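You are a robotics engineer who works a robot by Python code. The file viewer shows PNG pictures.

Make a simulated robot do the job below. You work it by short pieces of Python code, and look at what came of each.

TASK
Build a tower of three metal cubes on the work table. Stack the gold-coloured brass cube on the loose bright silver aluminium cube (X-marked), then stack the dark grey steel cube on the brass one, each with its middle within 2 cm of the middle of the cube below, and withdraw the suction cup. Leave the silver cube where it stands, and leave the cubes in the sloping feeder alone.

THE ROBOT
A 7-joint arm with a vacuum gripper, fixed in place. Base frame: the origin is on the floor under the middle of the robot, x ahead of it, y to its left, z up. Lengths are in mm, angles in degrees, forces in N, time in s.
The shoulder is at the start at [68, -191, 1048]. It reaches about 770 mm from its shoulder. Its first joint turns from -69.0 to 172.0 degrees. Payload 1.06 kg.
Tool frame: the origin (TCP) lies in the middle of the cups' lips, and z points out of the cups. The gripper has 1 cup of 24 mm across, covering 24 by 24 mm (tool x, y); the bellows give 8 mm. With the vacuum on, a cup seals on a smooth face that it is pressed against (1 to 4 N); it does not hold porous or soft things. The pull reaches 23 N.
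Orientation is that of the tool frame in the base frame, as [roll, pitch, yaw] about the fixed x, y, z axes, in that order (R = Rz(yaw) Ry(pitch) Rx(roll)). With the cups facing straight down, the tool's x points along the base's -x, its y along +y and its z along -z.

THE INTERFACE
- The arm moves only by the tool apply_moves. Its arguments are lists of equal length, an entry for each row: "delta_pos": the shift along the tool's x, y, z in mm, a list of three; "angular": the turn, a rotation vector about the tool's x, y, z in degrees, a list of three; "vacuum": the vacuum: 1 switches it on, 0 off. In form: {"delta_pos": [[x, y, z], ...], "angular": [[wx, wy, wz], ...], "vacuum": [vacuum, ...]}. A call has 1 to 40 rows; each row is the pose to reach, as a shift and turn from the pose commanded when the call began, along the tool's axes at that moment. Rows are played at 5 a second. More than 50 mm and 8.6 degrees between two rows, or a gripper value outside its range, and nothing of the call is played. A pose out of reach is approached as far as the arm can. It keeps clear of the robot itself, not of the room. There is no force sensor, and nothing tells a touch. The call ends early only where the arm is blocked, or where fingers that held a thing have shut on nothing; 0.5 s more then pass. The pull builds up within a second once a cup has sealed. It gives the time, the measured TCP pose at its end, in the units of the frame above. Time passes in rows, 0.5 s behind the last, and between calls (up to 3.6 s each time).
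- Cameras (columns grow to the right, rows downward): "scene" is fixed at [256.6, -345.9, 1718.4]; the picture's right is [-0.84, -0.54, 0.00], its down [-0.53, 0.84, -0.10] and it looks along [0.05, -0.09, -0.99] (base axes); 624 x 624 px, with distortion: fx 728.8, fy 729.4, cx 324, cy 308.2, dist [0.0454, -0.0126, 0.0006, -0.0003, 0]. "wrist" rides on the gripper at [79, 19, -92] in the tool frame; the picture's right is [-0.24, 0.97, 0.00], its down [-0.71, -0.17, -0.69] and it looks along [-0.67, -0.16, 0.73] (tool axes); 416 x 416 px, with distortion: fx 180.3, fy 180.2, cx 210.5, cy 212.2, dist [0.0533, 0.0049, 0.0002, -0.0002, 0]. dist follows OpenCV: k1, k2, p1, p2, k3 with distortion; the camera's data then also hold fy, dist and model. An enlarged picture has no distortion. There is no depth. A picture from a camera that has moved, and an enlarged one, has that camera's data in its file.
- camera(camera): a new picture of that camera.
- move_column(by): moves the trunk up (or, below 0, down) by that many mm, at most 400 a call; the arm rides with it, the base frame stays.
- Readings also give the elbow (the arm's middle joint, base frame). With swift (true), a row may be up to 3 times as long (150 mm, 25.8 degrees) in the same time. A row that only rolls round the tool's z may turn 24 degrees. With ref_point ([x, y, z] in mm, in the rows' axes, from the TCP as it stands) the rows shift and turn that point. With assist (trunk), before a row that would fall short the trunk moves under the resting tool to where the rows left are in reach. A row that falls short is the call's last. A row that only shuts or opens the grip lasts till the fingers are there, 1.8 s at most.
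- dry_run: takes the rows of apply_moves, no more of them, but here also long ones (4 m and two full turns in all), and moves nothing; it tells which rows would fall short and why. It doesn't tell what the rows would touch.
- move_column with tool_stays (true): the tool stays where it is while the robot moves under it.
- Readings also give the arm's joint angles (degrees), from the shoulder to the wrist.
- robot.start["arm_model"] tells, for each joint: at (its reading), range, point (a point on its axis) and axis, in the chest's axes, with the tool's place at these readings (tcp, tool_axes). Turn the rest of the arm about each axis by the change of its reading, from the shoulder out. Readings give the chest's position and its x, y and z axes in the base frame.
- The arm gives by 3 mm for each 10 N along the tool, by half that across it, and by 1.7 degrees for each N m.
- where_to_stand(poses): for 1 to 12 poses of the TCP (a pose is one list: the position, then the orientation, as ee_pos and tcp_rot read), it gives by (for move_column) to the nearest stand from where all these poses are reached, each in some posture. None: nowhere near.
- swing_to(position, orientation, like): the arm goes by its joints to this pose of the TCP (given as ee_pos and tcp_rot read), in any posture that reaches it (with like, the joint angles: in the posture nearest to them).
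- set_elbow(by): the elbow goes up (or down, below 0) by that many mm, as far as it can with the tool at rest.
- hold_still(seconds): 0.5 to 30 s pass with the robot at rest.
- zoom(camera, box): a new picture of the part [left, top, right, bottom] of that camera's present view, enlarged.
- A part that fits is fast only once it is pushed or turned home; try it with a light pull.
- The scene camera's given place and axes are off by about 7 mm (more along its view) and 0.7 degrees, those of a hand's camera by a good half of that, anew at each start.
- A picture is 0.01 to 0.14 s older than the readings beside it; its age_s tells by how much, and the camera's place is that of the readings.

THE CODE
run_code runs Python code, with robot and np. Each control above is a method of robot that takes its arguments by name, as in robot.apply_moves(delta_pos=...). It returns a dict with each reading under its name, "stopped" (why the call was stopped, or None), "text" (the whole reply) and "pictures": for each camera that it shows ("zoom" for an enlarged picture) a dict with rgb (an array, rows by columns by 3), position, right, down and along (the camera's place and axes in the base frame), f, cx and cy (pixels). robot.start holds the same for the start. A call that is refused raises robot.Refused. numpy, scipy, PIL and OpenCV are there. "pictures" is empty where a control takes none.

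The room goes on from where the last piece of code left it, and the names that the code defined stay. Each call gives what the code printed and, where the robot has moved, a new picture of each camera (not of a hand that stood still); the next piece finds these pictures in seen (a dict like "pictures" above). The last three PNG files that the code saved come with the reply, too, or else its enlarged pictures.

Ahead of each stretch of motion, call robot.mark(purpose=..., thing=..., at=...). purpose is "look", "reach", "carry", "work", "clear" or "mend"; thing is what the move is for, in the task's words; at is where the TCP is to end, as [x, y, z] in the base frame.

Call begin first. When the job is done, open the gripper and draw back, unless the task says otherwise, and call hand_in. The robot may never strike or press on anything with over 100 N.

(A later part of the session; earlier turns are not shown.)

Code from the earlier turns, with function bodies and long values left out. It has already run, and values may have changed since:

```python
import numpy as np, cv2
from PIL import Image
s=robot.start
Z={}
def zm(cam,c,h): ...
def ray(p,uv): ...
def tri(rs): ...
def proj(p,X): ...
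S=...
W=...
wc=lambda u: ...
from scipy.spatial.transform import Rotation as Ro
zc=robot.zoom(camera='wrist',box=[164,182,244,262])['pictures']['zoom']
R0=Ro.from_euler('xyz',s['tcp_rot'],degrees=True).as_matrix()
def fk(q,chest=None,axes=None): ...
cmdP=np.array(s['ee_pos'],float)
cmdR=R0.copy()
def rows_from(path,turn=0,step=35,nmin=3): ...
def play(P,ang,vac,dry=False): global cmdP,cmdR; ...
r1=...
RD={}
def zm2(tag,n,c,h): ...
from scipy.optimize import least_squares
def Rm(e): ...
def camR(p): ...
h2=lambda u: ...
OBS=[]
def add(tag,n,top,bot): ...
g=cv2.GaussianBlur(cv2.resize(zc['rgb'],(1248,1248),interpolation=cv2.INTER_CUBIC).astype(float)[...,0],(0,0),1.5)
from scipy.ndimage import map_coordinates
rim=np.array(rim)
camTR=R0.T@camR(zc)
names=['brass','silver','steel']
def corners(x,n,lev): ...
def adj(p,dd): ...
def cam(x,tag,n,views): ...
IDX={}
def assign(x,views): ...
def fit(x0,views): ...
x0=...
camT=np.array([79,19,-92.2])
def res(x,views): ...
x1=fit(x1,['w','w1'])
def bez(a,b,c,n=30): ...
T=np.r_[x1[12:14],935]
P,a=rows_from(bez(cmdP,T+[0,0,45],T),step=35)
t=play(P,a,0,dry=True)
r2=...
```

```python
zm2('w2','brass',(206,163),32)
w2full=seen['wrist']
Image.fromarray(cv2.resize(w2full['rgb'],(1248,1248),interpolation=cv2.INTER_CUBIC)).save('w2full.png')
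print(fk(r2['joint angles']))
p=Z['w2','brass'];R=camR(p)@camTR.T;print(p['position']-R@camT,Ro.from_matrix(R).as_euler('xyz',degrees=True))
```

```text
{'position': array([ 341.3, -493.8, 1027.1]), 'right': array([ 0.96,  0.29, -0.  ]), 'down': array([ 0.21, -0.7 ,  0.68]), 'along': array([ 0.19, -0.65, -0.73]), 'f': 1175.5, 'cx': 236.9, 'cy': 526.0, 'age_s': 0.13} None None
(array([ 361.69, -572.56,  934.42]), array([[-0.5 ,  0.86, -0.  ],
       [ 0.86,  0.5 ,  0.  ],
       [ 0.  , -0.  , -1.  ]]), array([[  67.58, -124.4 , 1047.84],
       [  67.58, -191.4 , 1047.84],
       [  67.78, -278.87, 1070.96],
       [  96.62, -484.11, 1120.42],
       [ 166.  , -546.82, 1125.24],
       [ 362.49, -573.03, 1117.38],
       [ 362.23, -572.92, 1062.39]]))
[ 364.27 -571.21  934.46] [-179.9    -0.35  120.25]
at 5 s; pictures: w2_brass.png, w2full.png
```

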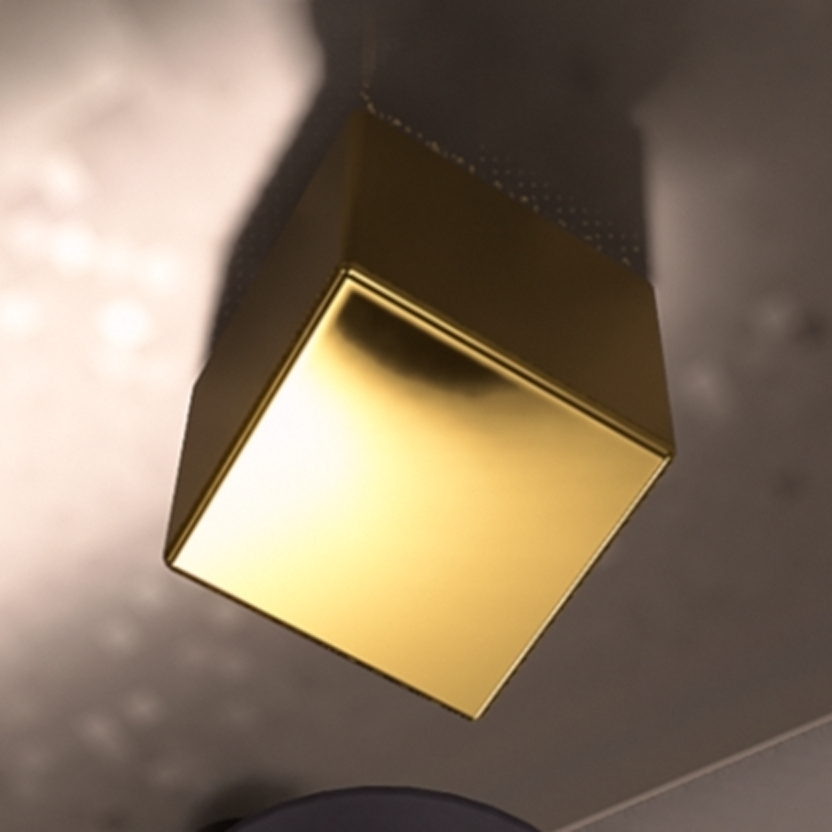

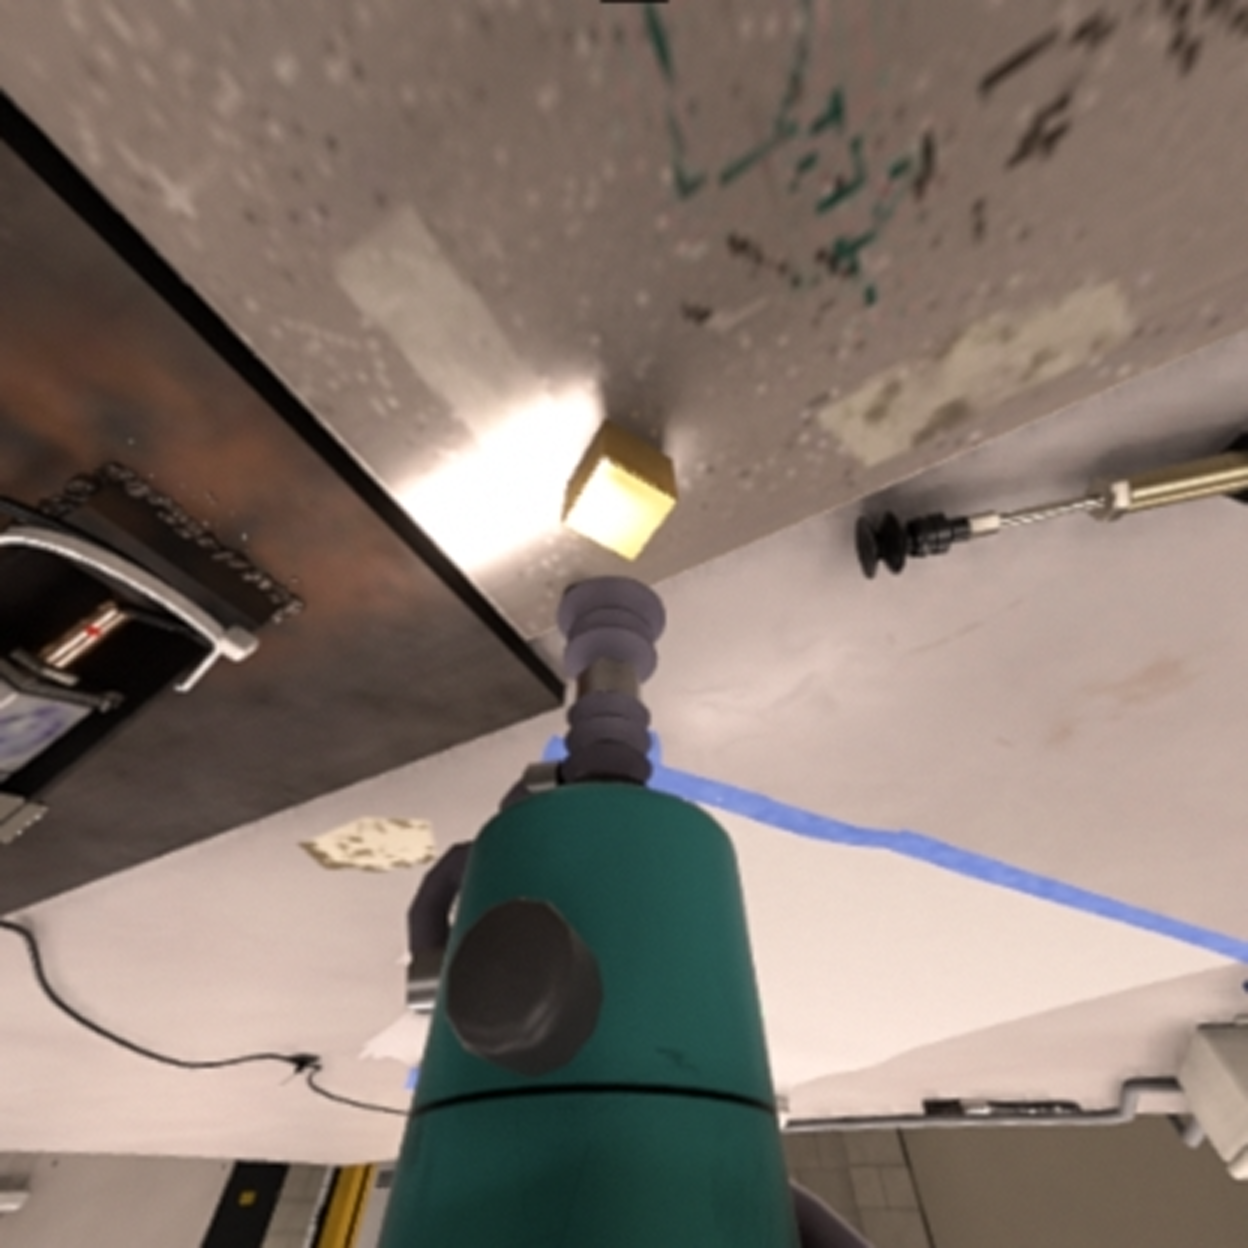

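```python
add('w2','brass',[(346,261),(679,456),(477,724),(161,565)],[(359,104),(654,285),(194,386)])
V=['w','w1','w2']
x2=fit(x1,V)
def toolpose(x,tag,n,views):
    c=cam(x,tag,n,views);p=adj(dict(zc,position=camT,right=camTR[:,0],down=camTR[:,1],along=camTR[:,2]),x[:6])
    R=camR(c)@np.linalg.inv(camR(p));return c['position']-R@p['position'],R
tp,tR=toolpose(x2,'w2','brass',V);print(tp,Ro.from_matrix(tR).as_euler('xyz',degrees=True),'offset',np.r_[x2[12:14],x2[21]]-tp)
def und(p,u):
    K=np.array([[p['f'],0,p['cx']],[0,p['fy'],p['cy']],[0,0,1]]);a=cv2.undistortPoints(np.array([[u]],float),K,p['dist'])[0,0];return (a[0]*p['f']+p['cx'],a[1]*p['f']+p['cy'])
sc=adj(s['pictures']['scene'],x2[6:12]);wf=adj(w2full,x2[:6])
for us,uw in [((510.6,172.8),(36,234)),((470,177.5),(78.5,214.5)),((535,149.5),(10,274))]:
    print(tri([ray(sc,und(sc,us)),ray(wf,und(wf,uw))]))
def overlay(x,tag,n,views):
    im=cv2.resize(Z[tag,n]['rgb'],(832,832),interpolation=cv2.INTER_CUBIC);c=cam(x,tag,n,views)
    A=[((proj(c,corners(x,n,l))+.5)*2-.5).round().astype(np.int32) for l in(0,1)]
    cv2.polylines(im,A,True,(255,0,0),1)
    for a,b in zip(*A): cv2.line(im,tuple(map(int,a)),tuple(map(int,b)),(255,0,0),1)
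    Image.fromarray(im).save(f'ov_{tag}_{n}.png')
overlay(x2,'w2','brass',V)
```

```text
wrist [4.2  0.16 3.73 0.2  0.16 0.45] [0.41 0.34 0.66 0.16 0.2  0.24]
scene [-4.74  0.67 -8.84  1.4   0.07 -0.45]
brass [ 364.95 -572.44] -15.292662038808535 [1.09 1.27]
silver [ 283.51 -470.48] 16.94086132569095 [0.87 0.86]
steel [ 359.98 -418.52] 9.127676097550326 [1.05 0.86]
ztop,side,h [886.3   24.93  25.1 ] [1.44 0.13 0.24]
views [-0.24 -0.5   0.08  0.11 -0.01  0.02  1.01  0.12 -0.06 -0.06  0.03  0.05 -0.5   0.08 -0.17 -0.01 -0.01 -0.03]
rms 0.5093059455549077 3.014651467036534
[ 363.77 -571.32  934.65] [-179.88   -0.34  120.26] offset [  1.18  -1.12 -48.35]
(array([ 218.94, -684.15,  898.68]), [np.float64(0.4585270695476034), np.float64(0.4585270695477868)])
(array([ 255.15, -657.36,  887.58]), [np.float64(0.33144433976874627), np.float64(0.3314443397686718)])
(array([ 211.23, -709.33,  929.18]), [np.float64(0.1910727914720157), np.float64(0.19107279147187461)])
at 5 s; pictures: ov_w2_brass.png
```

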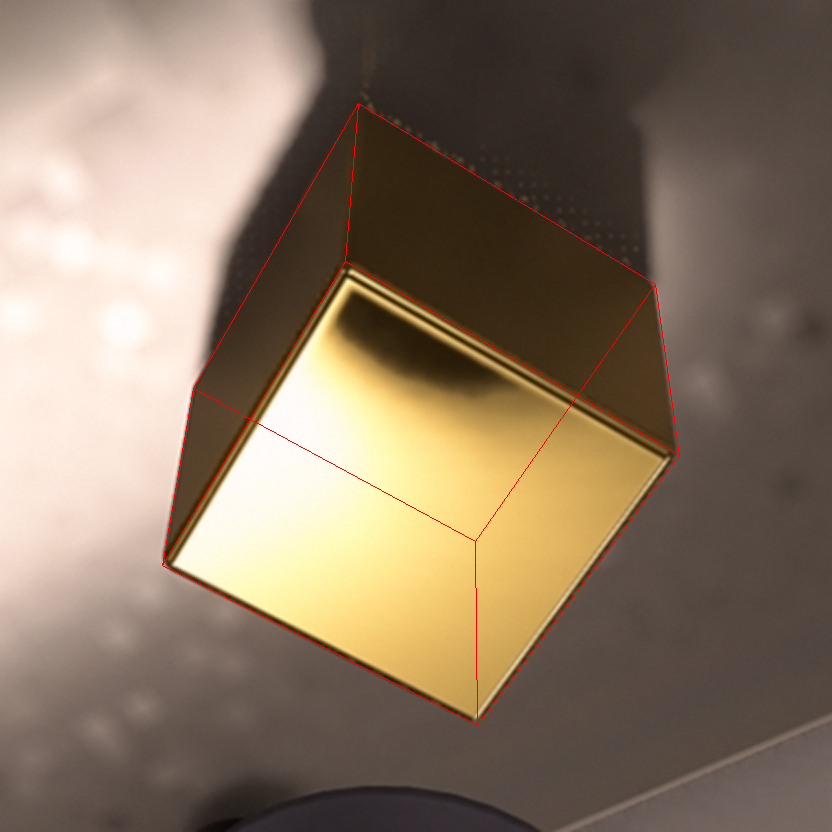

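```python
T=cmdP+np.array([1.2,-1.1,-48.35-3.5])
P,a=rows_from(bez(cmdP,T+[0,0,40],T),step=14)
v=[0]*(len(P)-1)+[1]
t=play(P,a,v,dry=True);print(t,P)
if 'every row' in t:
    robot.mark(purpose='reach',thing='gold-coloured brass cube',at=T.tolist())
    r3=play(P,a,v)
    zm2('w3','brass',(204,208),40)
    print(fk(r3['joint angles'])[0])
```

```text
every row is in reach [[ 363.8  -572.34  931.18]
 [ 364.24 -572.74  921.59]
 [ 364.53 -573.    909.1 ]
 [ 364.65 -573.12  896.61]
 [ 364.69 -573.15  886.99]
 [ 364.69 -573.16  883.15]]
clock: 6.2
ee_pos: [365.1, -573.9, 885.2]
tcp_rot: [179.9, -0.1, 120.2]
joint angles: [26.6, 100.8, -9.5, 67.1, -74.8, 82.5, -144.7]
elbow: [98.7, -488.0, 1095.0]
joints allow a turn about the tool's z of: [360.0, -30.0]
trunk travel left (down, up): [-343.0, 150.0]
chest position: [49.9, 0.4, 1058.0]
chest axes: [[0.8645, -0.0002, -0.5027], [0.0, 1.0, -0.0003], [0.5027, 0.0003, 0.8645]] 
stopped None cmd [ 364.69 -573.16  883.15]
{'position': array([ 342.3, -496.6,  978.4]), 'right': array([ 0.96,  0.28, -0.  ]), 'down': array([ 0.21, -0.7 ,  0.68]), 'along': array([ 0.19, -0.66, -0.73]), 'f': 939.8, 'cx': 241.5, 'cy': 229.6, 'age_s': 0.129} None None
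[ 363.76 -574.12  885.12]
at 6 s; pictures: scene, wrist, w3_brass.png
```

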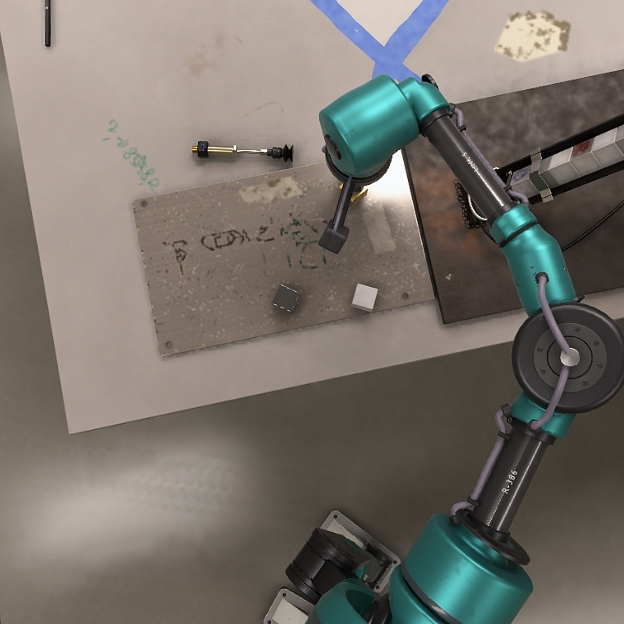

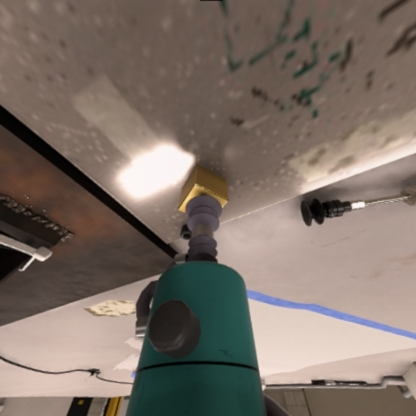

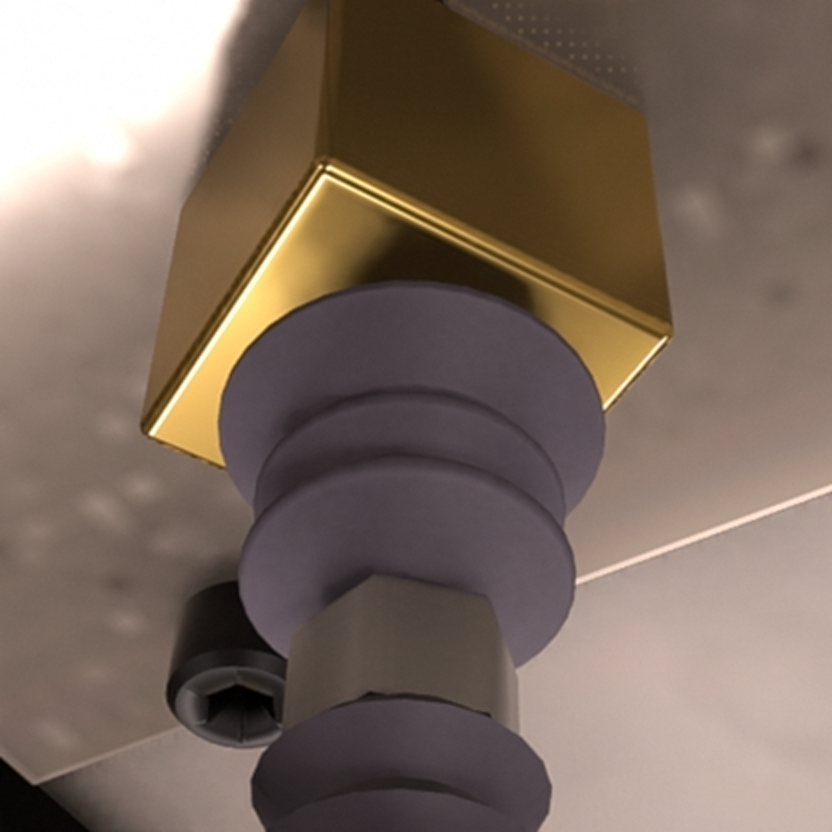

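```python
def camtool(x,p): return adj(dict(p,position=camT,right=camTR[:,0],down=camTR[:,1],along=camTR[:,2]),x[:6])
def cube_in_tool(x,p,top,bot,side=None,g=(0,0,0)):
    c=camtool(x,p);side=side or x[22]
    def cs(y,l):
        a=y[3]+np.arange(4)*np.pi/2+np.pi/4
        return np.stack([y[0]+side/2**.5*np.cos(a),y[1]+side/2**.5*np.sin(a),np.full(4,y[2]+l*side)],1)
    def rr(y):
        o=[]
        for l,us in enumerate((top,bot)):
            for u in us:
                dd=proj(c,cs(y,l))-h2(u);o+=list(dd[np.linalg.norm(dd,axis=1).argmin()])
        return o
    f=min((least_squares(rr,[*g,a]) for a in(0,.4,.8,1.2)),key=lambda f:f.cost)
    return f.x[:3],np.degrees(f.x[3])%90,np.sqrt(np.mean(f.fun**2))
for sd in(24.5,25,25.4): print(sd,cube_in_tool(x2,Z['w3','brass'],[(321,154),(677,333),(138,432)],[(645,110),(182,208)],sd))
zm2('w3b','brass',(204,200),44)
```

```text
24.5 (array([ 2.05, -0.18, -0.89]), np.float64(45.452801346811086), np.float64(0.6501694455470436))
25 (array([ 0.55, -0.64,  0.92]), np.float64(45.45280135351156), np.float64(0.6501694455470425))
25.4 (array([-0.64, -1.01,  2.37]), np.float64(45.452801380310895), np.float64(0.6501694455471447))
{'position': array([ 342.3, -496.6,  978.4]), 'right': array([ 0.96,  0.28, -0.  ]), 'down': array([ 0.21, -0.7 ,  0.68]), 'along': array([ 0.19, -0.66, -0.73]), 'f': 854.8, 'cx': 238.2, 'cy': 265.2, 'age_s': 0.129} None None
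at 6 s; pictures: w3b_brass.png
```

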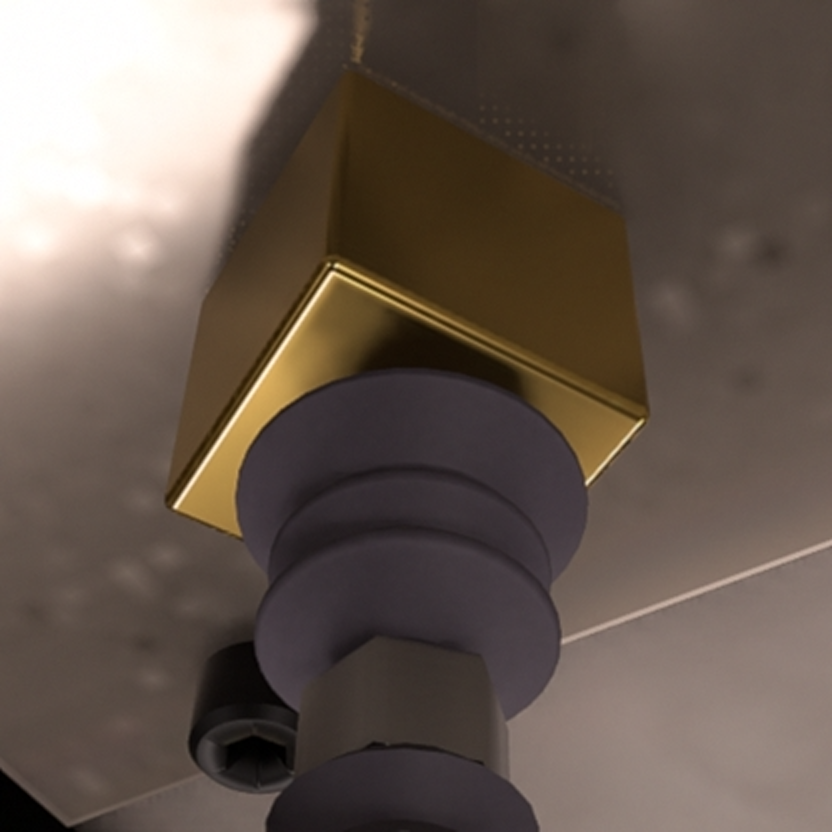

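```python
robot.mark(purpose='carry',thing='gold-coloured brass cube',at=[283.5,-470.5,910])
T=cmdP+np.array([-4,5,38])
P,a=rows_from(bez(cmdP,cmdP+[0,0,28],T),step=13)
r4=play(P,a,1)
zm2('w4','brass',(204,200),44)
print(fk(r4['joint angles'])[0])
```

```text
clock: 7.5
ee_pos: [360.1, -570.0, 920.8]
tcp_rot: [-180.0, -0.2, 120.2]
joint angles: [32.2, 103.7, -11.8, 68.3, -73.6, 86.5, -144.0]
elbow: [93.0, -486.1, 1112.5]
joints allow a turn about the tool's z of: [350.0, -30.0]
trunk travel left (down, up): [-343.0, 150.0]
chest position: [50.3, -0.1, 1057.9]
chest axes: [[0.8642, 0.0001, -0.5031], [0.0, 1.0, 0.0001], [0.5031, -0.0001, 0.8642]] 
stopped None cmd [ 360.69 -568.16  921.15]
{'position': array([ 339.7, -490.8, 1013.5]), 'right': array([ 0.96,  0.28, -0.  ]), 'down': array([ 0.21, -0.7 ,  0.68]), 'along': array([ 0.19, -0.66, -0.73]), 'f': 854.8, 'cx': 238.2, 'cy': 265.2, 'age_s': 0.11} None None
[ 360.08 -568.91  921.42]
at 8 s; pictures: scene, wrist, w4_brass.png
```

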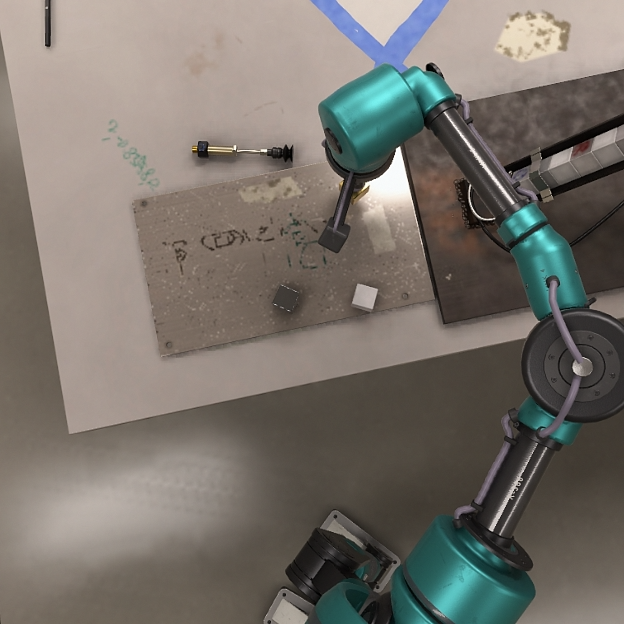

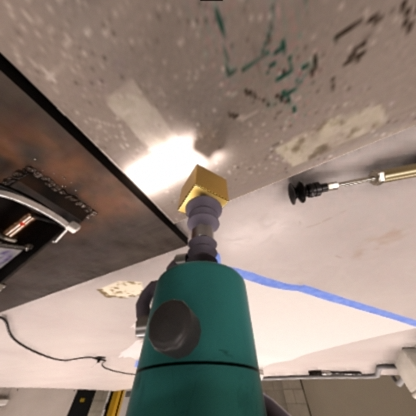

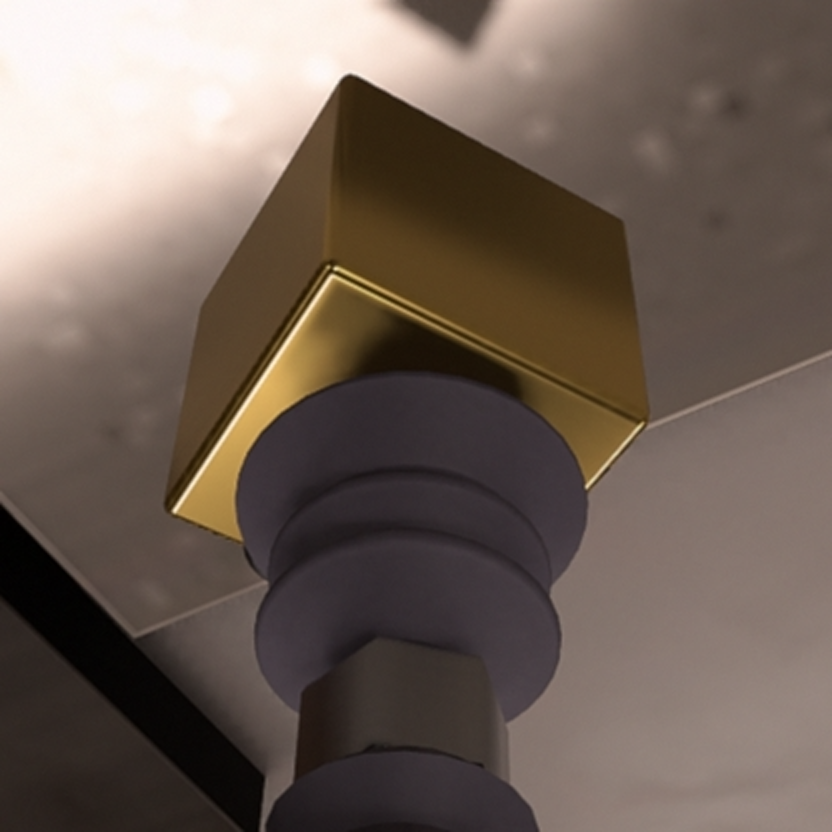

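```python
def bez3(a,b,c,d,n=40):
    t=np.linspace(0,1,n)[:,None];a,b,c,d=map(np.array,(a,b,c,d));return (1-t)**3*a+3*t*(1-t)**2*b+3*t*t*(1-t)*c+t**3*d
turn=-32.2
Rn=cmdR@Ro.from_rotvec([0,0,turn],degrees=True).as_matrix()
T=np.r_[x2[15:17],935]-Rn@np.array([1.5,-.3,0])
P,a=rows_from(bez3(cmdP,cmdP+[-15,19,35],T+[8,-10,35],T),turn=turn,step=26)
t=play(P,a,1,dry=True);print(t,P)
if 'every row' in t:
    robot.mark(purpose='carry',thing='gold-coloured brass cube',at=[float(T[0]),float(T[1]),909])
    r5=play(P,a,1)
    zm2('w5','silver',(206,175),56)
    print(fk(r5['joint angles'])[0])
```

```text
every row is in reach [[ 358.86 -565.82  924.95]
 [ 353.04 -558.39  933.74]
 [ 343.2  -545.76  943.36]
 [ 330.43 -529.32  950.97]
 [ 316.35 -511.18  954.99]
 [ 302.78 -493.71  954.27]
 [ 291.98 -479.84  948.2 ]
 [ 286.3  -472.58  939.32]
 [ 284.98 -470.91  935.  ]]
clock: 9.8
ee_pos: [285.1, -471.1, 932.9]
tcp_rot: [179.8, -0.1, 152.0]
joint angles: [67.7, 118.4, -47.5, 103.4, -69.4, 79.3, -160.2]
elbow: [9.1, -466.1, 1158.0]
joints allow a turn about the tool's z of: [360.0, -10.0]
trunk travel left (down, up): [-343.0, 150.0]
chest position: [50.3, 0.0, 1057.9]
chest axes: [[0.8642, 0.0, -0.5031], [0.0, 1.0, 0.0], [0.5031, 0.0, 0.8642]] 
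stopped None cmd [ 284.98 -470.91  935.  ]
{'position': array([ 224.3, -419.1, 1026.6]), 'right': array([0.66, 0.75, 0.  ]), 'down': array([ 0.55, -0.49,  0.68]), 'along': array([ 0.51, -0.45, -0.73]), 'f': 673.9, 'cx': 224.5, 'cy': 344.5, 'age_s': 0.124} None None
[ 283.73 -472.54  933.33]
at 10 s; pictures: scene, wrist, w5_silver.png
```

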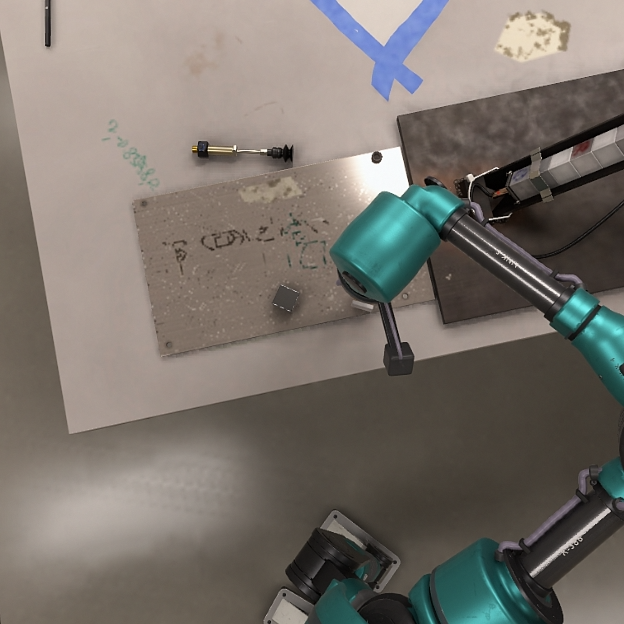

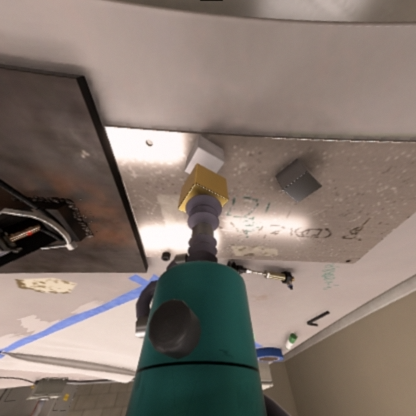

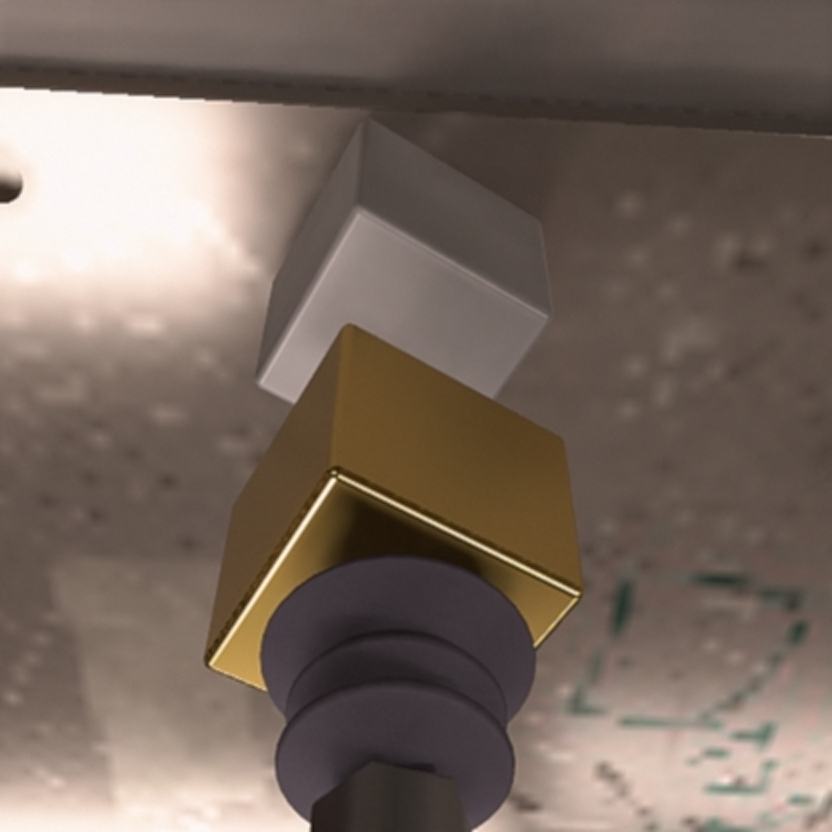

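```python
p=Z['w5','silver']
b=cube_in_tool(x2,p,[(335,465),(584,593),(203,663)],[(347,321),(564,437),(232,513)],25)
si=cube_in_tool(x2,p,[(359,205),(552,316),(255,383)],[(367,116),(541,221),(273,284)],25,g=(0,0,48))
print(b,si,cmdR@(si[0]-b[0]))
zm2('w5','steel',(298,180),30)
```

```text
(array([-0.2 , -0.96,  2.49]), np.float64(45.36873066785829), np.float64(1.3240247184780116)) (array([ 1.24, -0.38, 49.88]), np.float64(45.27651169416958), np.float64(0.26627655200865397)) [ -1.01   1.19 -47.39]
{'position': array([ 224.3, -419.1, 1026.6]), 'right': array([0.66, 0.75, 0.  ]), 'down': array([ 0.55, -0.49,  0.68]), 'along': array([ 0.51, -0.45, -0.73]), 'f': 1263.0, 'cx': -393.9, 'cy': 430.9, 'age_s': 0.124} None None
at 10 s; pictures: w5_steel.png
```

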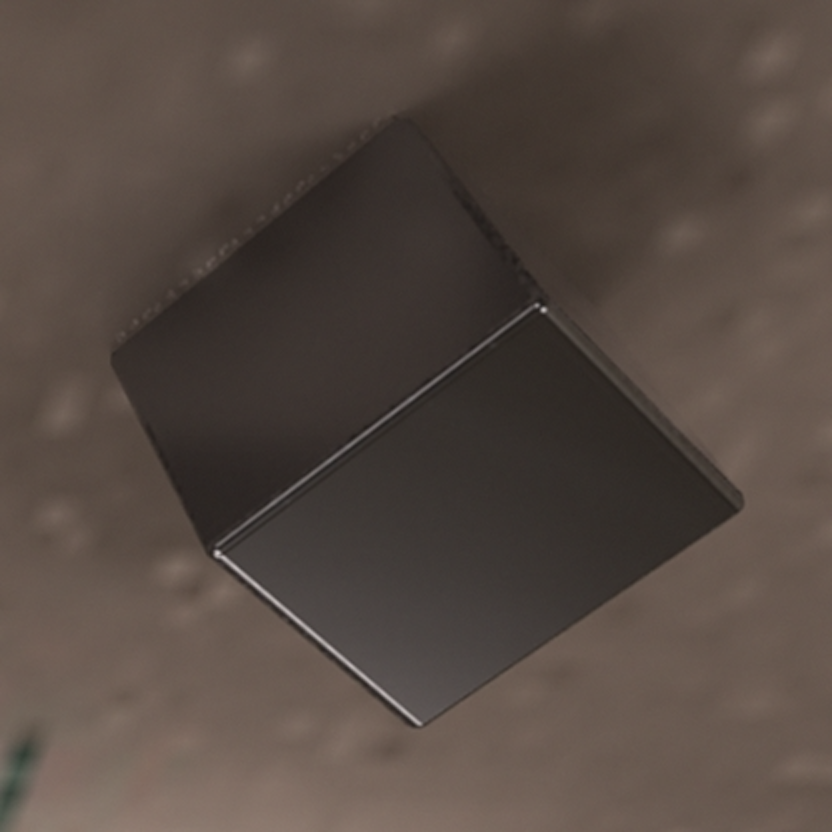

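```python
T=cmdP+cmdR@np.array([1.0,0.45,25.6])
P,a=rows_from(bez(cmdP,T+[0,0,18],T),step=8)
t=play(P,a,1,dry=True);print(t,P)
if 'every row' in t:
    robot.mark(purpose='carry',thing='gold-coloured brass cube',at=T.tolist())
    r6=play(P,a,1)
    zm2('w6','silver',(206,185),50)
    print(fk(r6['joint angles'])[0])
```

```text
every row is in reach [[ 284.78 -470.66  932.35]
 [ 284.51 -470.31  926.01]
 [ 284.35 -470.11  918.42]
 [ 284.31 -470.06  912.07]
 [ 284.3  -470.05  909.4 ]]
clock: 11.0
ee_pos: [284.4, -470.4, 913.1]
tcp_rot: [179.8, -0.1, 152.0]
joint angles: [67.6, 117.5, -50.4, 104.4, -70.8, 76.0, -159.4]
elbow: [11.1, -468.2, 1150.5]
joints allow a turn about the tool's z of: [360.0, -10.0]
trunk travel left (down, up): [-343.0, 150.0]
chest position: [50.0, 0.3, 1058.0]
chest axes: [[0.8644, -0.0002, -0.5028], [0.0, 1.0, -0.0003], [0.5028, 0.0002, 0.8644]] 
stopped None cmd [ 284.3  -470.05  909.4 ]
{'position': array([ 224.4, -416.1, 1005. ]), 'right': array([0.66, 0.75, 0.  ]), 'down': array([ 0.55, -0.49,  0.68]), 'along': array([ 0.51, -0.45, -0.73]), 'f': 753.9, 'cx': 226.5, 'cy': 320.3, 'age_s': 0.106} None None
[ 283.68 -471.47  912.79]
at 11 s; pictures: scene, wrist, w6_silver.png
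```

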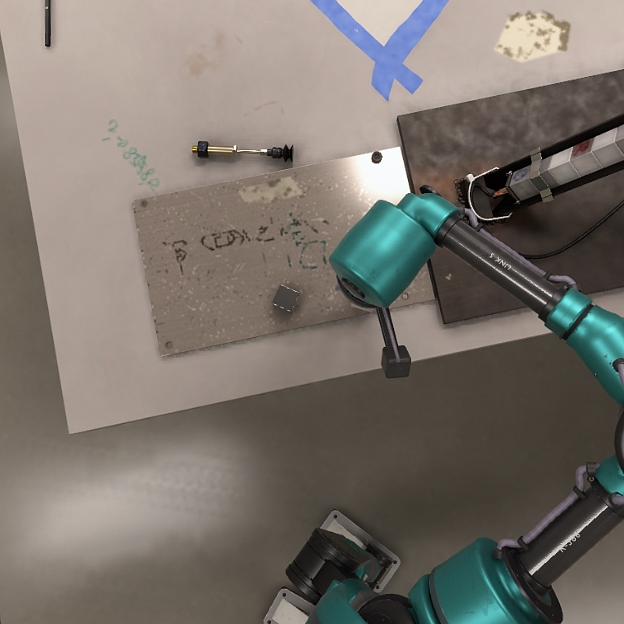

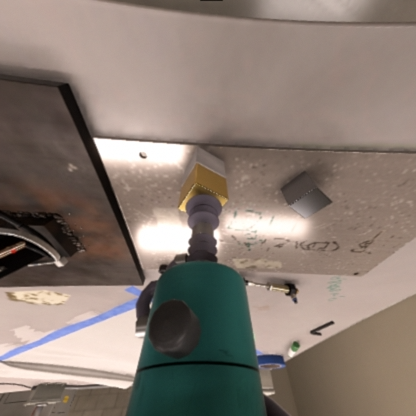

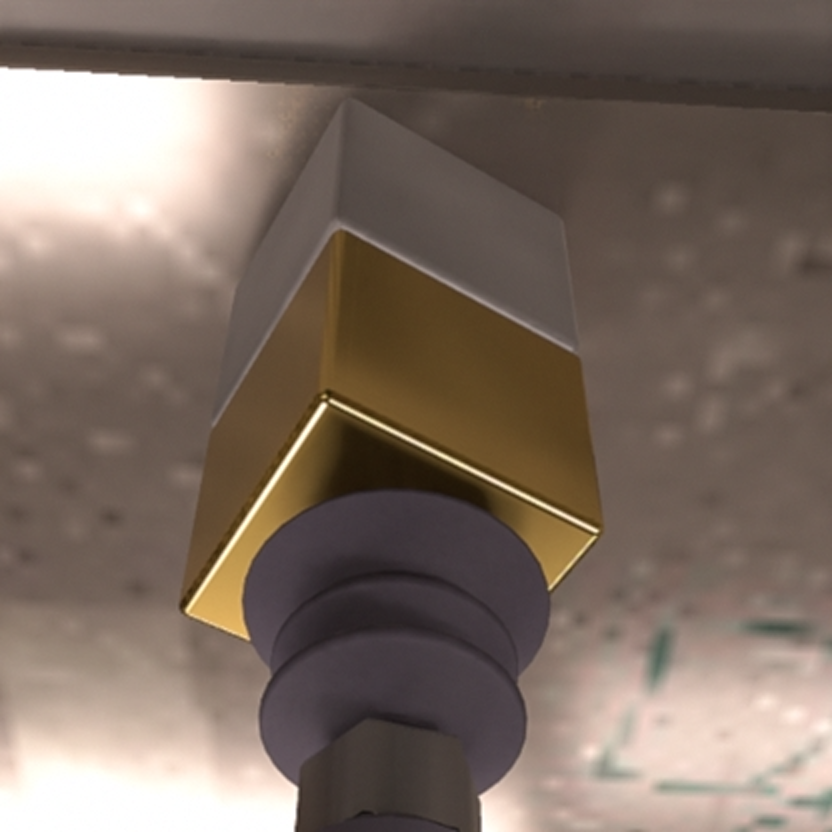

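```python
add('w5','silver',[(359,205),(552,316),(255,383)],[(367,116),(541,221),(273,284)])
add('w5','steel',[(544,300),(745,508),(418,732),(207,552)],[(400,113),(109,358)])
V=['w','w1','w2','w5'];x3=fit(x2,V)
robot.mark(purpose='clear',thing='gold-coloured brass cube',at=(cmdP+[0,0,30]).tolist())
r=play(np.array([cmdP]),[0],0)
T=np.r_[x3[18:20],928]
P,a=rows_from(np.vstack([cmdP,bez3(cmdP+[0,0,16],cmdP+[0,0,56],T+[0,0,38],T)]),turn=20,step=20)
a=20*np.clip((np.arange(1,len(P)+1)-3)/(len(P)-3),0,1)
t=play(P,a,0,dry=True);print(t,P,a)
zm2('w7','silver',(206,185),50)
```

```text
wrist [4.23 0.19 3.76 0.22 0.15 0.41] [0.4  0.33 0.66 0.16 0.2  0.24]
scene [-4.41  0.56 -8.97  1.4   0.07 -0.43]
brass [ 364.74 -572.73] -15.2817814711087 [1.03 1.15]
silver [ 283.28 -470.73] 16.9338902772876 [0.76 0.77]
steel [ 359.82 -418.76] 9.090442575265378 [0.95 0.79]
ztop,side,h [886.14  24.91  25.07] [1.23 0.12 0.22]
views [-0.34 -0.6   0.01  0.11 -0.02  0.06  0.84  0.19  0.06 -0.06  0.01  0.09 -0.73  0.14  0.06 -0.01 -0.01 -0.02  0.55  0.01 -0.21  0.01  0.04 -0.07]
rms 0.5015358536266622 2.9987803245731177
clock: 11.8
ee_pos: [284.9, -469.8, 911.3]
tcp_rot: [179.8, 0.0, 152.0]
joint angles: [67.6, 117.5, -50.7, 104.6, -70.9, 75.6, -159.4]
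elbow: [11.1, -468.2, 1150.5]
joints allow a turn about the tool's z of: [360.0, -10.0]
trunk travel left (down, up): [-343.0, 150.0]
chest position: [50.2, 0.1, 1057.9]
chest axes: [[0.8643, -0.0001, -0.503], [0.0, 1.0, -0.0001], [0.503, 0.0001, 0.8643]] 
stopped None cmd [ 284.3  -470.05  909.4 ]
every row is in reach [[ 284.3  -470.05  912.57]
 [ 284.3  -470.05  921.26]
 [ 285.62 -469.15  934.06]
 [ 293.93 -463.51  946.29]
 [ 307.38 -454.38  953.55]
 [ 322.53 -444.09  955.94]
 [ 337.21 -434.11  954.07]
 [ 349.52 -425.76  948.2 ]
 [ 357.18 -420.55  939.26]
 [ 359.63 -418.89  931.16]
 [ 359.82 -418.76  928.  ]] [ 0.   0.   0.   2.5  5.   7.5 10.  12.5 15.  17.5 20. ]
{'position': array([ 223.6, -417.1, 1003.5]), 'right': array([0.66, 0.75, 0.  ]), 'down': array([ 0.54, -0.48,  0.69]), 'along': array([ 0.51, -0.45, -0.73]), 'f': 753.9, 'cx': 226.5, 'cy': 320.3, 'age_s': 0.105} None None
at 12 s; pictures: scene, wrist, w7_silver.png
```

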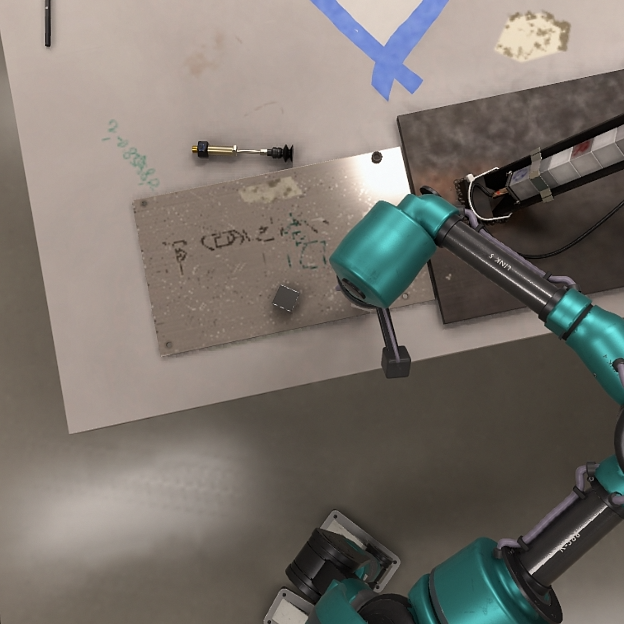

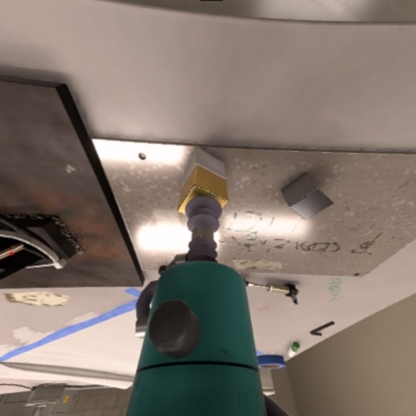

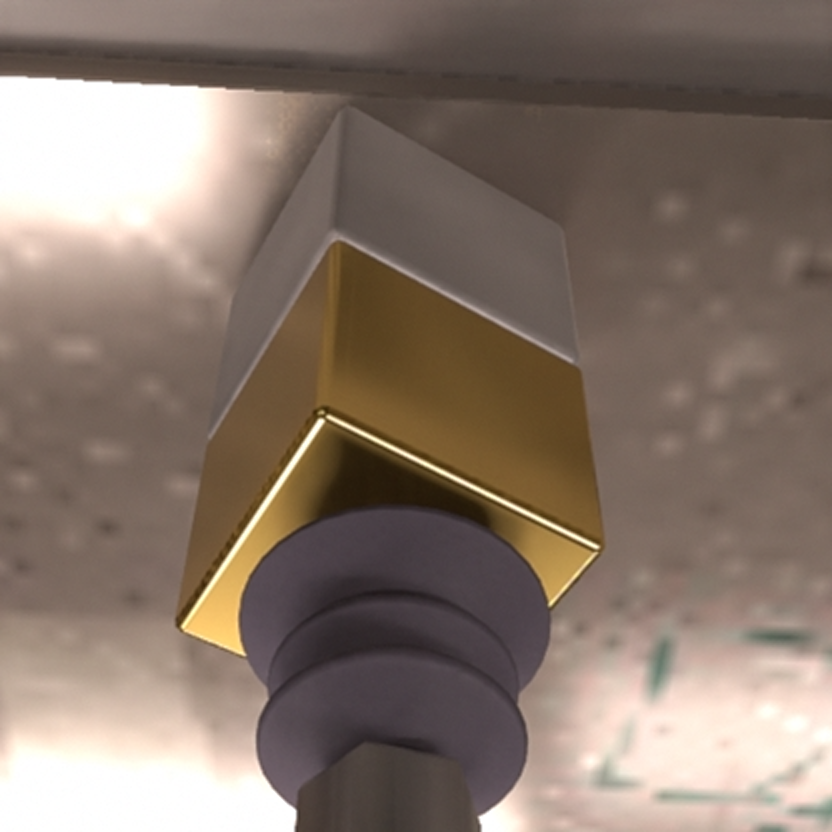

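```python
robot.mark(purpose='reach',thing='dark grey steel cube',at=[float(T[0]),float(T[1]),885])
r8=play(P,a,0)
zm2('w8','steel',(206,166),34)
print(fk(r8['joint angles'])[0])
```

```text
clock: 14.5
ee_pos: [361.0, -418.3, 928.7]
tcp_rot: [-179.9, -0.4, 132.2]
joint angles: [36.1, 106.0, -8.9, 99.4, -74.5, 85.0, -125.7]
elbow: [91.8, -485.1, 1130.5]
joints allow a turn about the tool's z of: [320.0, -50.0]
trunk travel left (down, up): [-343.0, 150.0]
chest position: [50.3, 0.0, 1057.9]
chest axes: [[0.8642, 0.0, -0.5031], [0.0, 1.0, 0.0], [0.5031, 0.0, 0.8642]] 
stopped None cmd [ 359.82 -418.76  928.  ]
{'position': array([ 323.3, -348. , 1021.8]), 'right': array([ 0.88,  0.48, -0.  ]), 'down': array([ 0.35, -0.64,  0.68]), 'along': array([ 0.33, -0.6 , -0.73]), 'f': 1105.5, 'cx': 235.5, 'cy': 488.8, 'age_s': 0.119} None None
[ 359.39 -418.42  928.69]
at 14 s; pictures: scene, wrist, w8_steel.png
```

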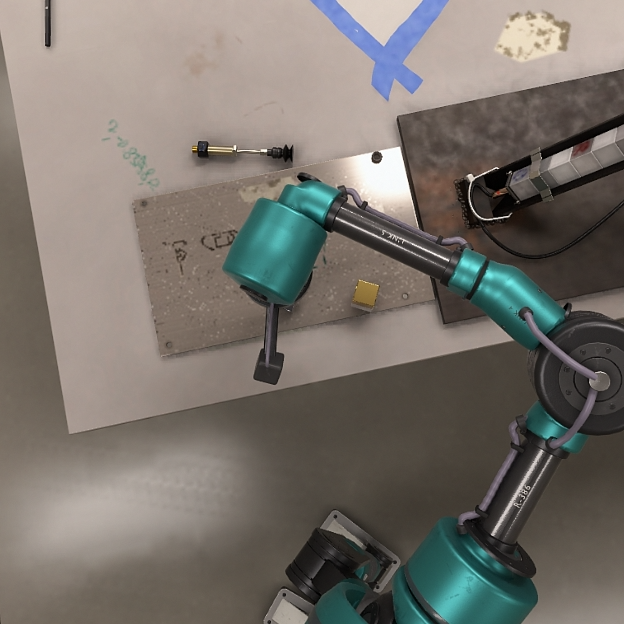

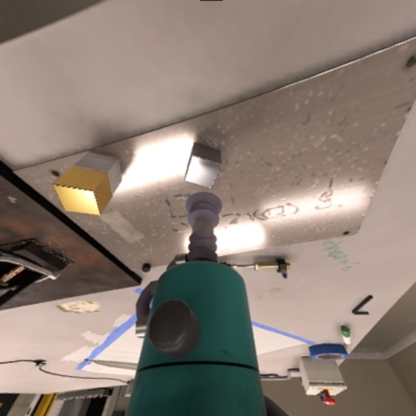

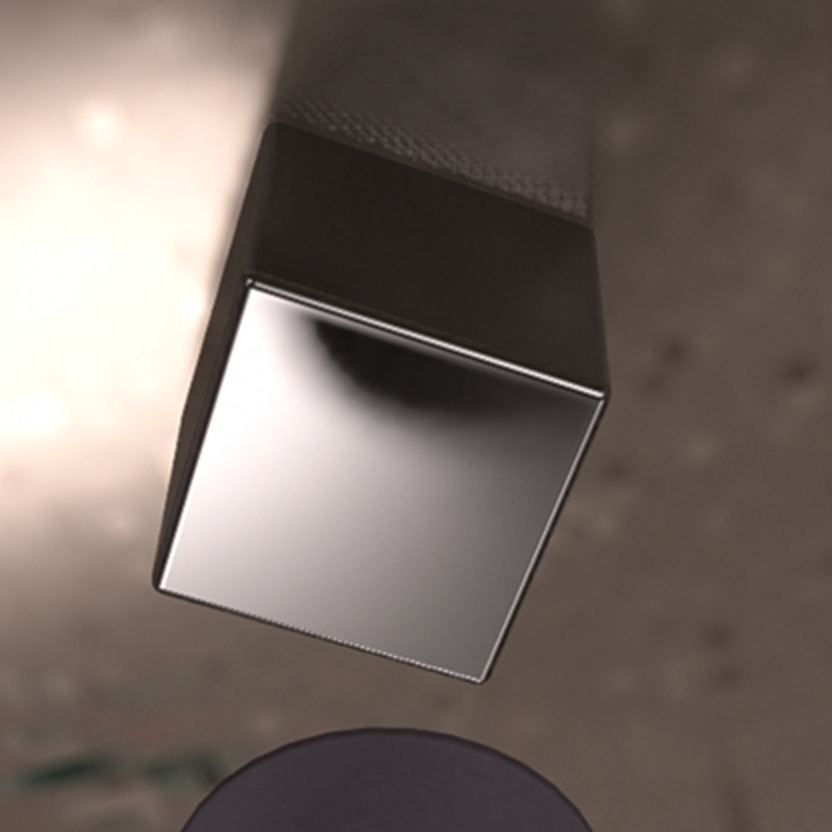

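```python
top=[(245,275),(612,395),(486,688),(152,590)];bot=[(267,120),(593,227)]
st=cube_in_tool(x2,Z['w8','steel'],top,bot,25,g=(0,0,42))
br=cube_in_tool(x2,Z['w2','brass'],[(346,261),(679,456),(477,724),(161,565)],[(359,104),(654,285),(194,386)],25,g=(0,0,42))
print(st,br, Rm(r8['tcp_rot'])@st[0], Rm(r2['tcp_rot'])@br[0])
add('w8','steel',top,bot);V=['w','w1','w2','w5','w8'];x4=fit(x3,V)
tp,tR=toolpose(x4,'w8','steel',V);off=np.r_[x4[18:20],x4[21]]-tp;print(tp,off)
```

```text
(array([-0.35, -2.02, 43.21]), np.float64(33.16177946510205), np.float64(0.6464799354833005)) (array([-2.22,  0.5 , 48.96]), np.float64(45.81692178353443), np.float64(0.48291391404049405)) [ -1.52  -1.44 -43.21] [  1.46  -1.52 -48.97]
wrist [4.31 0.16 3.78 0.2  0.11 0.47] [0.39 0.32 0.66 0.15 0.19 0.23]
scene [-4.42  0.58 -8.95  1.42  0.07 -0.36]
brass [ 364.71 -573.02] -15.357011928492913 [0.91 1.12]
silver [ 283.37 -470.91] 16.860745968437666 [0.64 0.75]
steel [ 359.97 -419.05] 9.050839049584898 [0.77 0.74]
ztop,side,h [886.21  24.9   25.07] [1.13 0.12 0.21]
views [-0.4  -0.46  0.14  0.11 -0.02  0.05  0.84  0.35  0.16 -0.07  0.01  0.08 -0.85  0.35  0.16 -0.02 -0.01 -0.03  0.47  0.16 -0.12  0.    0.03 -0.08
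  0.05 -0.67 -0.42  0.01 -0.    0.01]
rms 0.49569695062393454 2.9958231815266188
[ 361.63 -417.98  928.86] [ -1.66  -1.07 -42.65]
at 14 s; pictures: none, as the robot has not moved
```

```python
T=cmdP+off+cmdR@np.array([0.9,0,2.6])
P,a=rows_from(bez(cmdP,T+[0,0,35],T),step=13)
v=[0]*(len(P)-1)+[1]
t=play(P,a,v,dry=True);print(t,P)
if 'every row' in t:
    robot.mark(purpose='reach',thing='dark grey steel cube',at=T.tolist())
    r9=play(P,a,v)
    zm2('w9','steel',(204,200),44)
    print(fk(r9['joint angles'])[0])
```

```text
every row is in reach [[ 359.24 -418.86  924.69]
 [ 358.41 -419.01  916.34]
 [ 357.87 -419.11  905.43]
 [ 357.63 -419.15  894.51]
 [ 357.56 -419.16  886.11]
 [ 357.55 -419.16  882.75]]
clock: 16.2
ee_pos: [357.8, -420.6, 884.3]
tcp_rot: [-179.9, 0.2, 132.0]
joint angles: [36.0, 102.7, -13.8, 100.8, -79.1, 80.1, -124.3]
elbow: [88.4, -489.0, 1108.2]
joints allow a turn about the tool's z of: [330.0, -40.0]
trunk travel left (down, up): [-343.0, 150.0]
chest position: [50.1, 0.2, 1057.9]
chest axes: [[0.8643, -0.0001, -0.5029], [0.0, 1.0, -0.0002], [0.5029, 0.0002, 0.8643]] 
stopped None cmd [ 357.55 -419.16  882.75]
{'position': array([ 321.5, -347.9,  976.6]), 'right': array([ 0.88,  0.48, -0.  ]), 'down': array([ 0.35, -0.64,  0.69]), 'along': array([ 0.33, -0.6 , -0.73]), 'f': 854.8, 'cx': 238.2, 'cy': 265.2, 'age_s': 0.133} None None
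[ 357.85 -420.16  884.27]
at 16 s; pictures: scene, wrist, w9_steel.png
```

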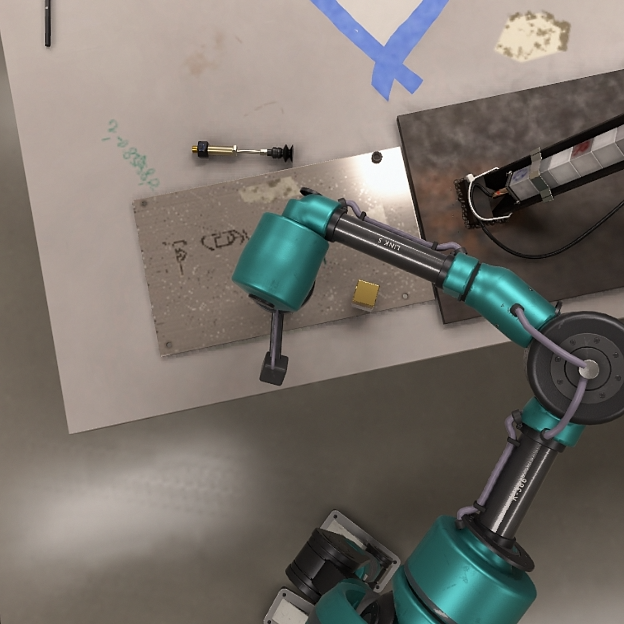

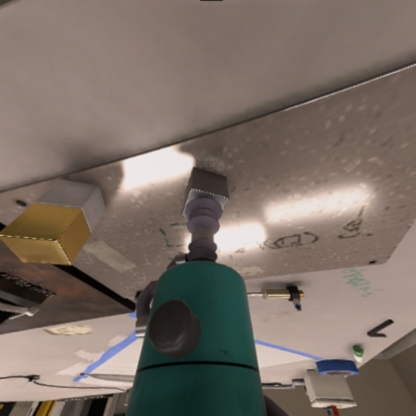

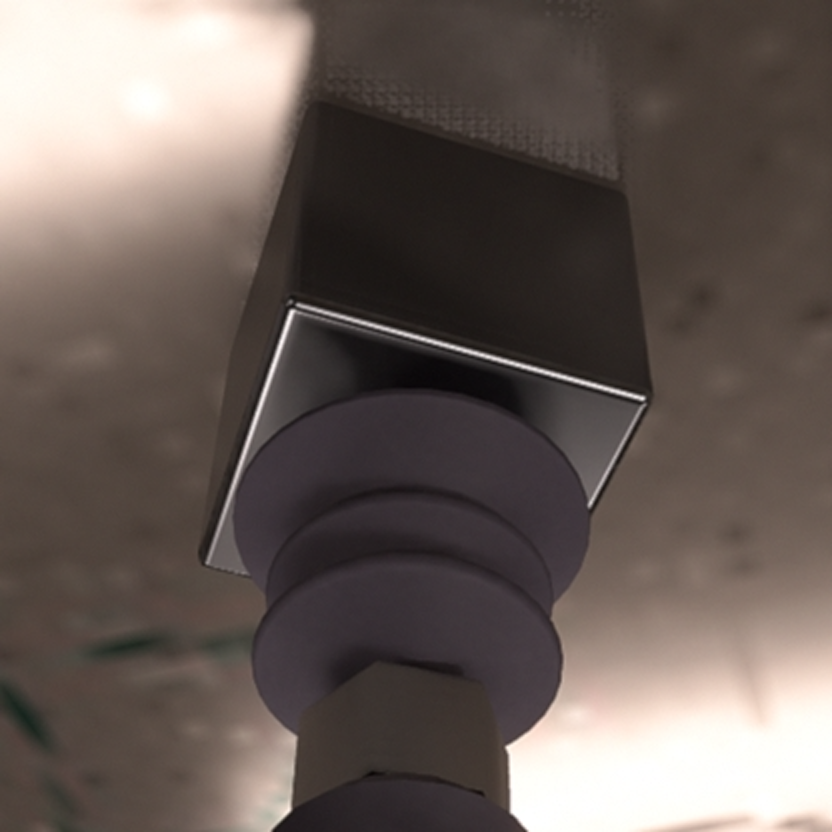

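```python
print(cube_in_tool(x4,Z['w9','steel'],[(287,296),(654,399),(197,568)],[(316,98),(626,194)],25))
robot.mark(purpose='carry',thing='dark grey steel cube',at=[284,-470.5,936])
T=cmdP+np.array([-3,-2,45])
P,a=rows_from(bez(cmdP,cmdP+[0,0,35],T),step=14)
r10=play(P,a,1)
zm2('w10','steel',(204,200),44)
print(fk(r10['joint angles'])[0])
```

```text
(array([-0.1 ,  0.22, -1.27]), np.float64(33.354313380232796), np.float64(0.6277774733434665))
clock: 17.7
ee_pos: [355.4, -422.4, 928.0]
tcp_rot: [-180.0, 0.0, 132.1]
joint angles: [40.3, 106.4, -13.3, 100.2, -74.6, 84.5, -126.0]
elbow: [84.3, -481.0, 1128.7]
joints allow a turn about the tool's z of: [330.0, -40.0]
trunk travel left (down, up): [-343.0, 150.0]
chest position: [50.3, 0.0, 1057.9]
chest axes: [[0.8642, 0.0, -0.5031], [0.0, 1.0, 0.0], [0.5031, 0.0, 0.8642]] 
stopped None cmd [ 354.55 -421.16  927.75]
{'position': array([ 316.8, -349.7, 1019.7]), 'right': array([ 0.88,  0.48, -0.  ]), 'down': array([ 0.35, -0.64,  0.69]), 'along': array([ 0.33, -0.6 , -0.73]), 'f': 854.8, 'cx': 238.2, 'cy': 265.2, 'age_s': 0.115} None None
[ 354.27 -421.63  928.36]
at 18 s; pictures: scene, wrist, w10_steel.png
```

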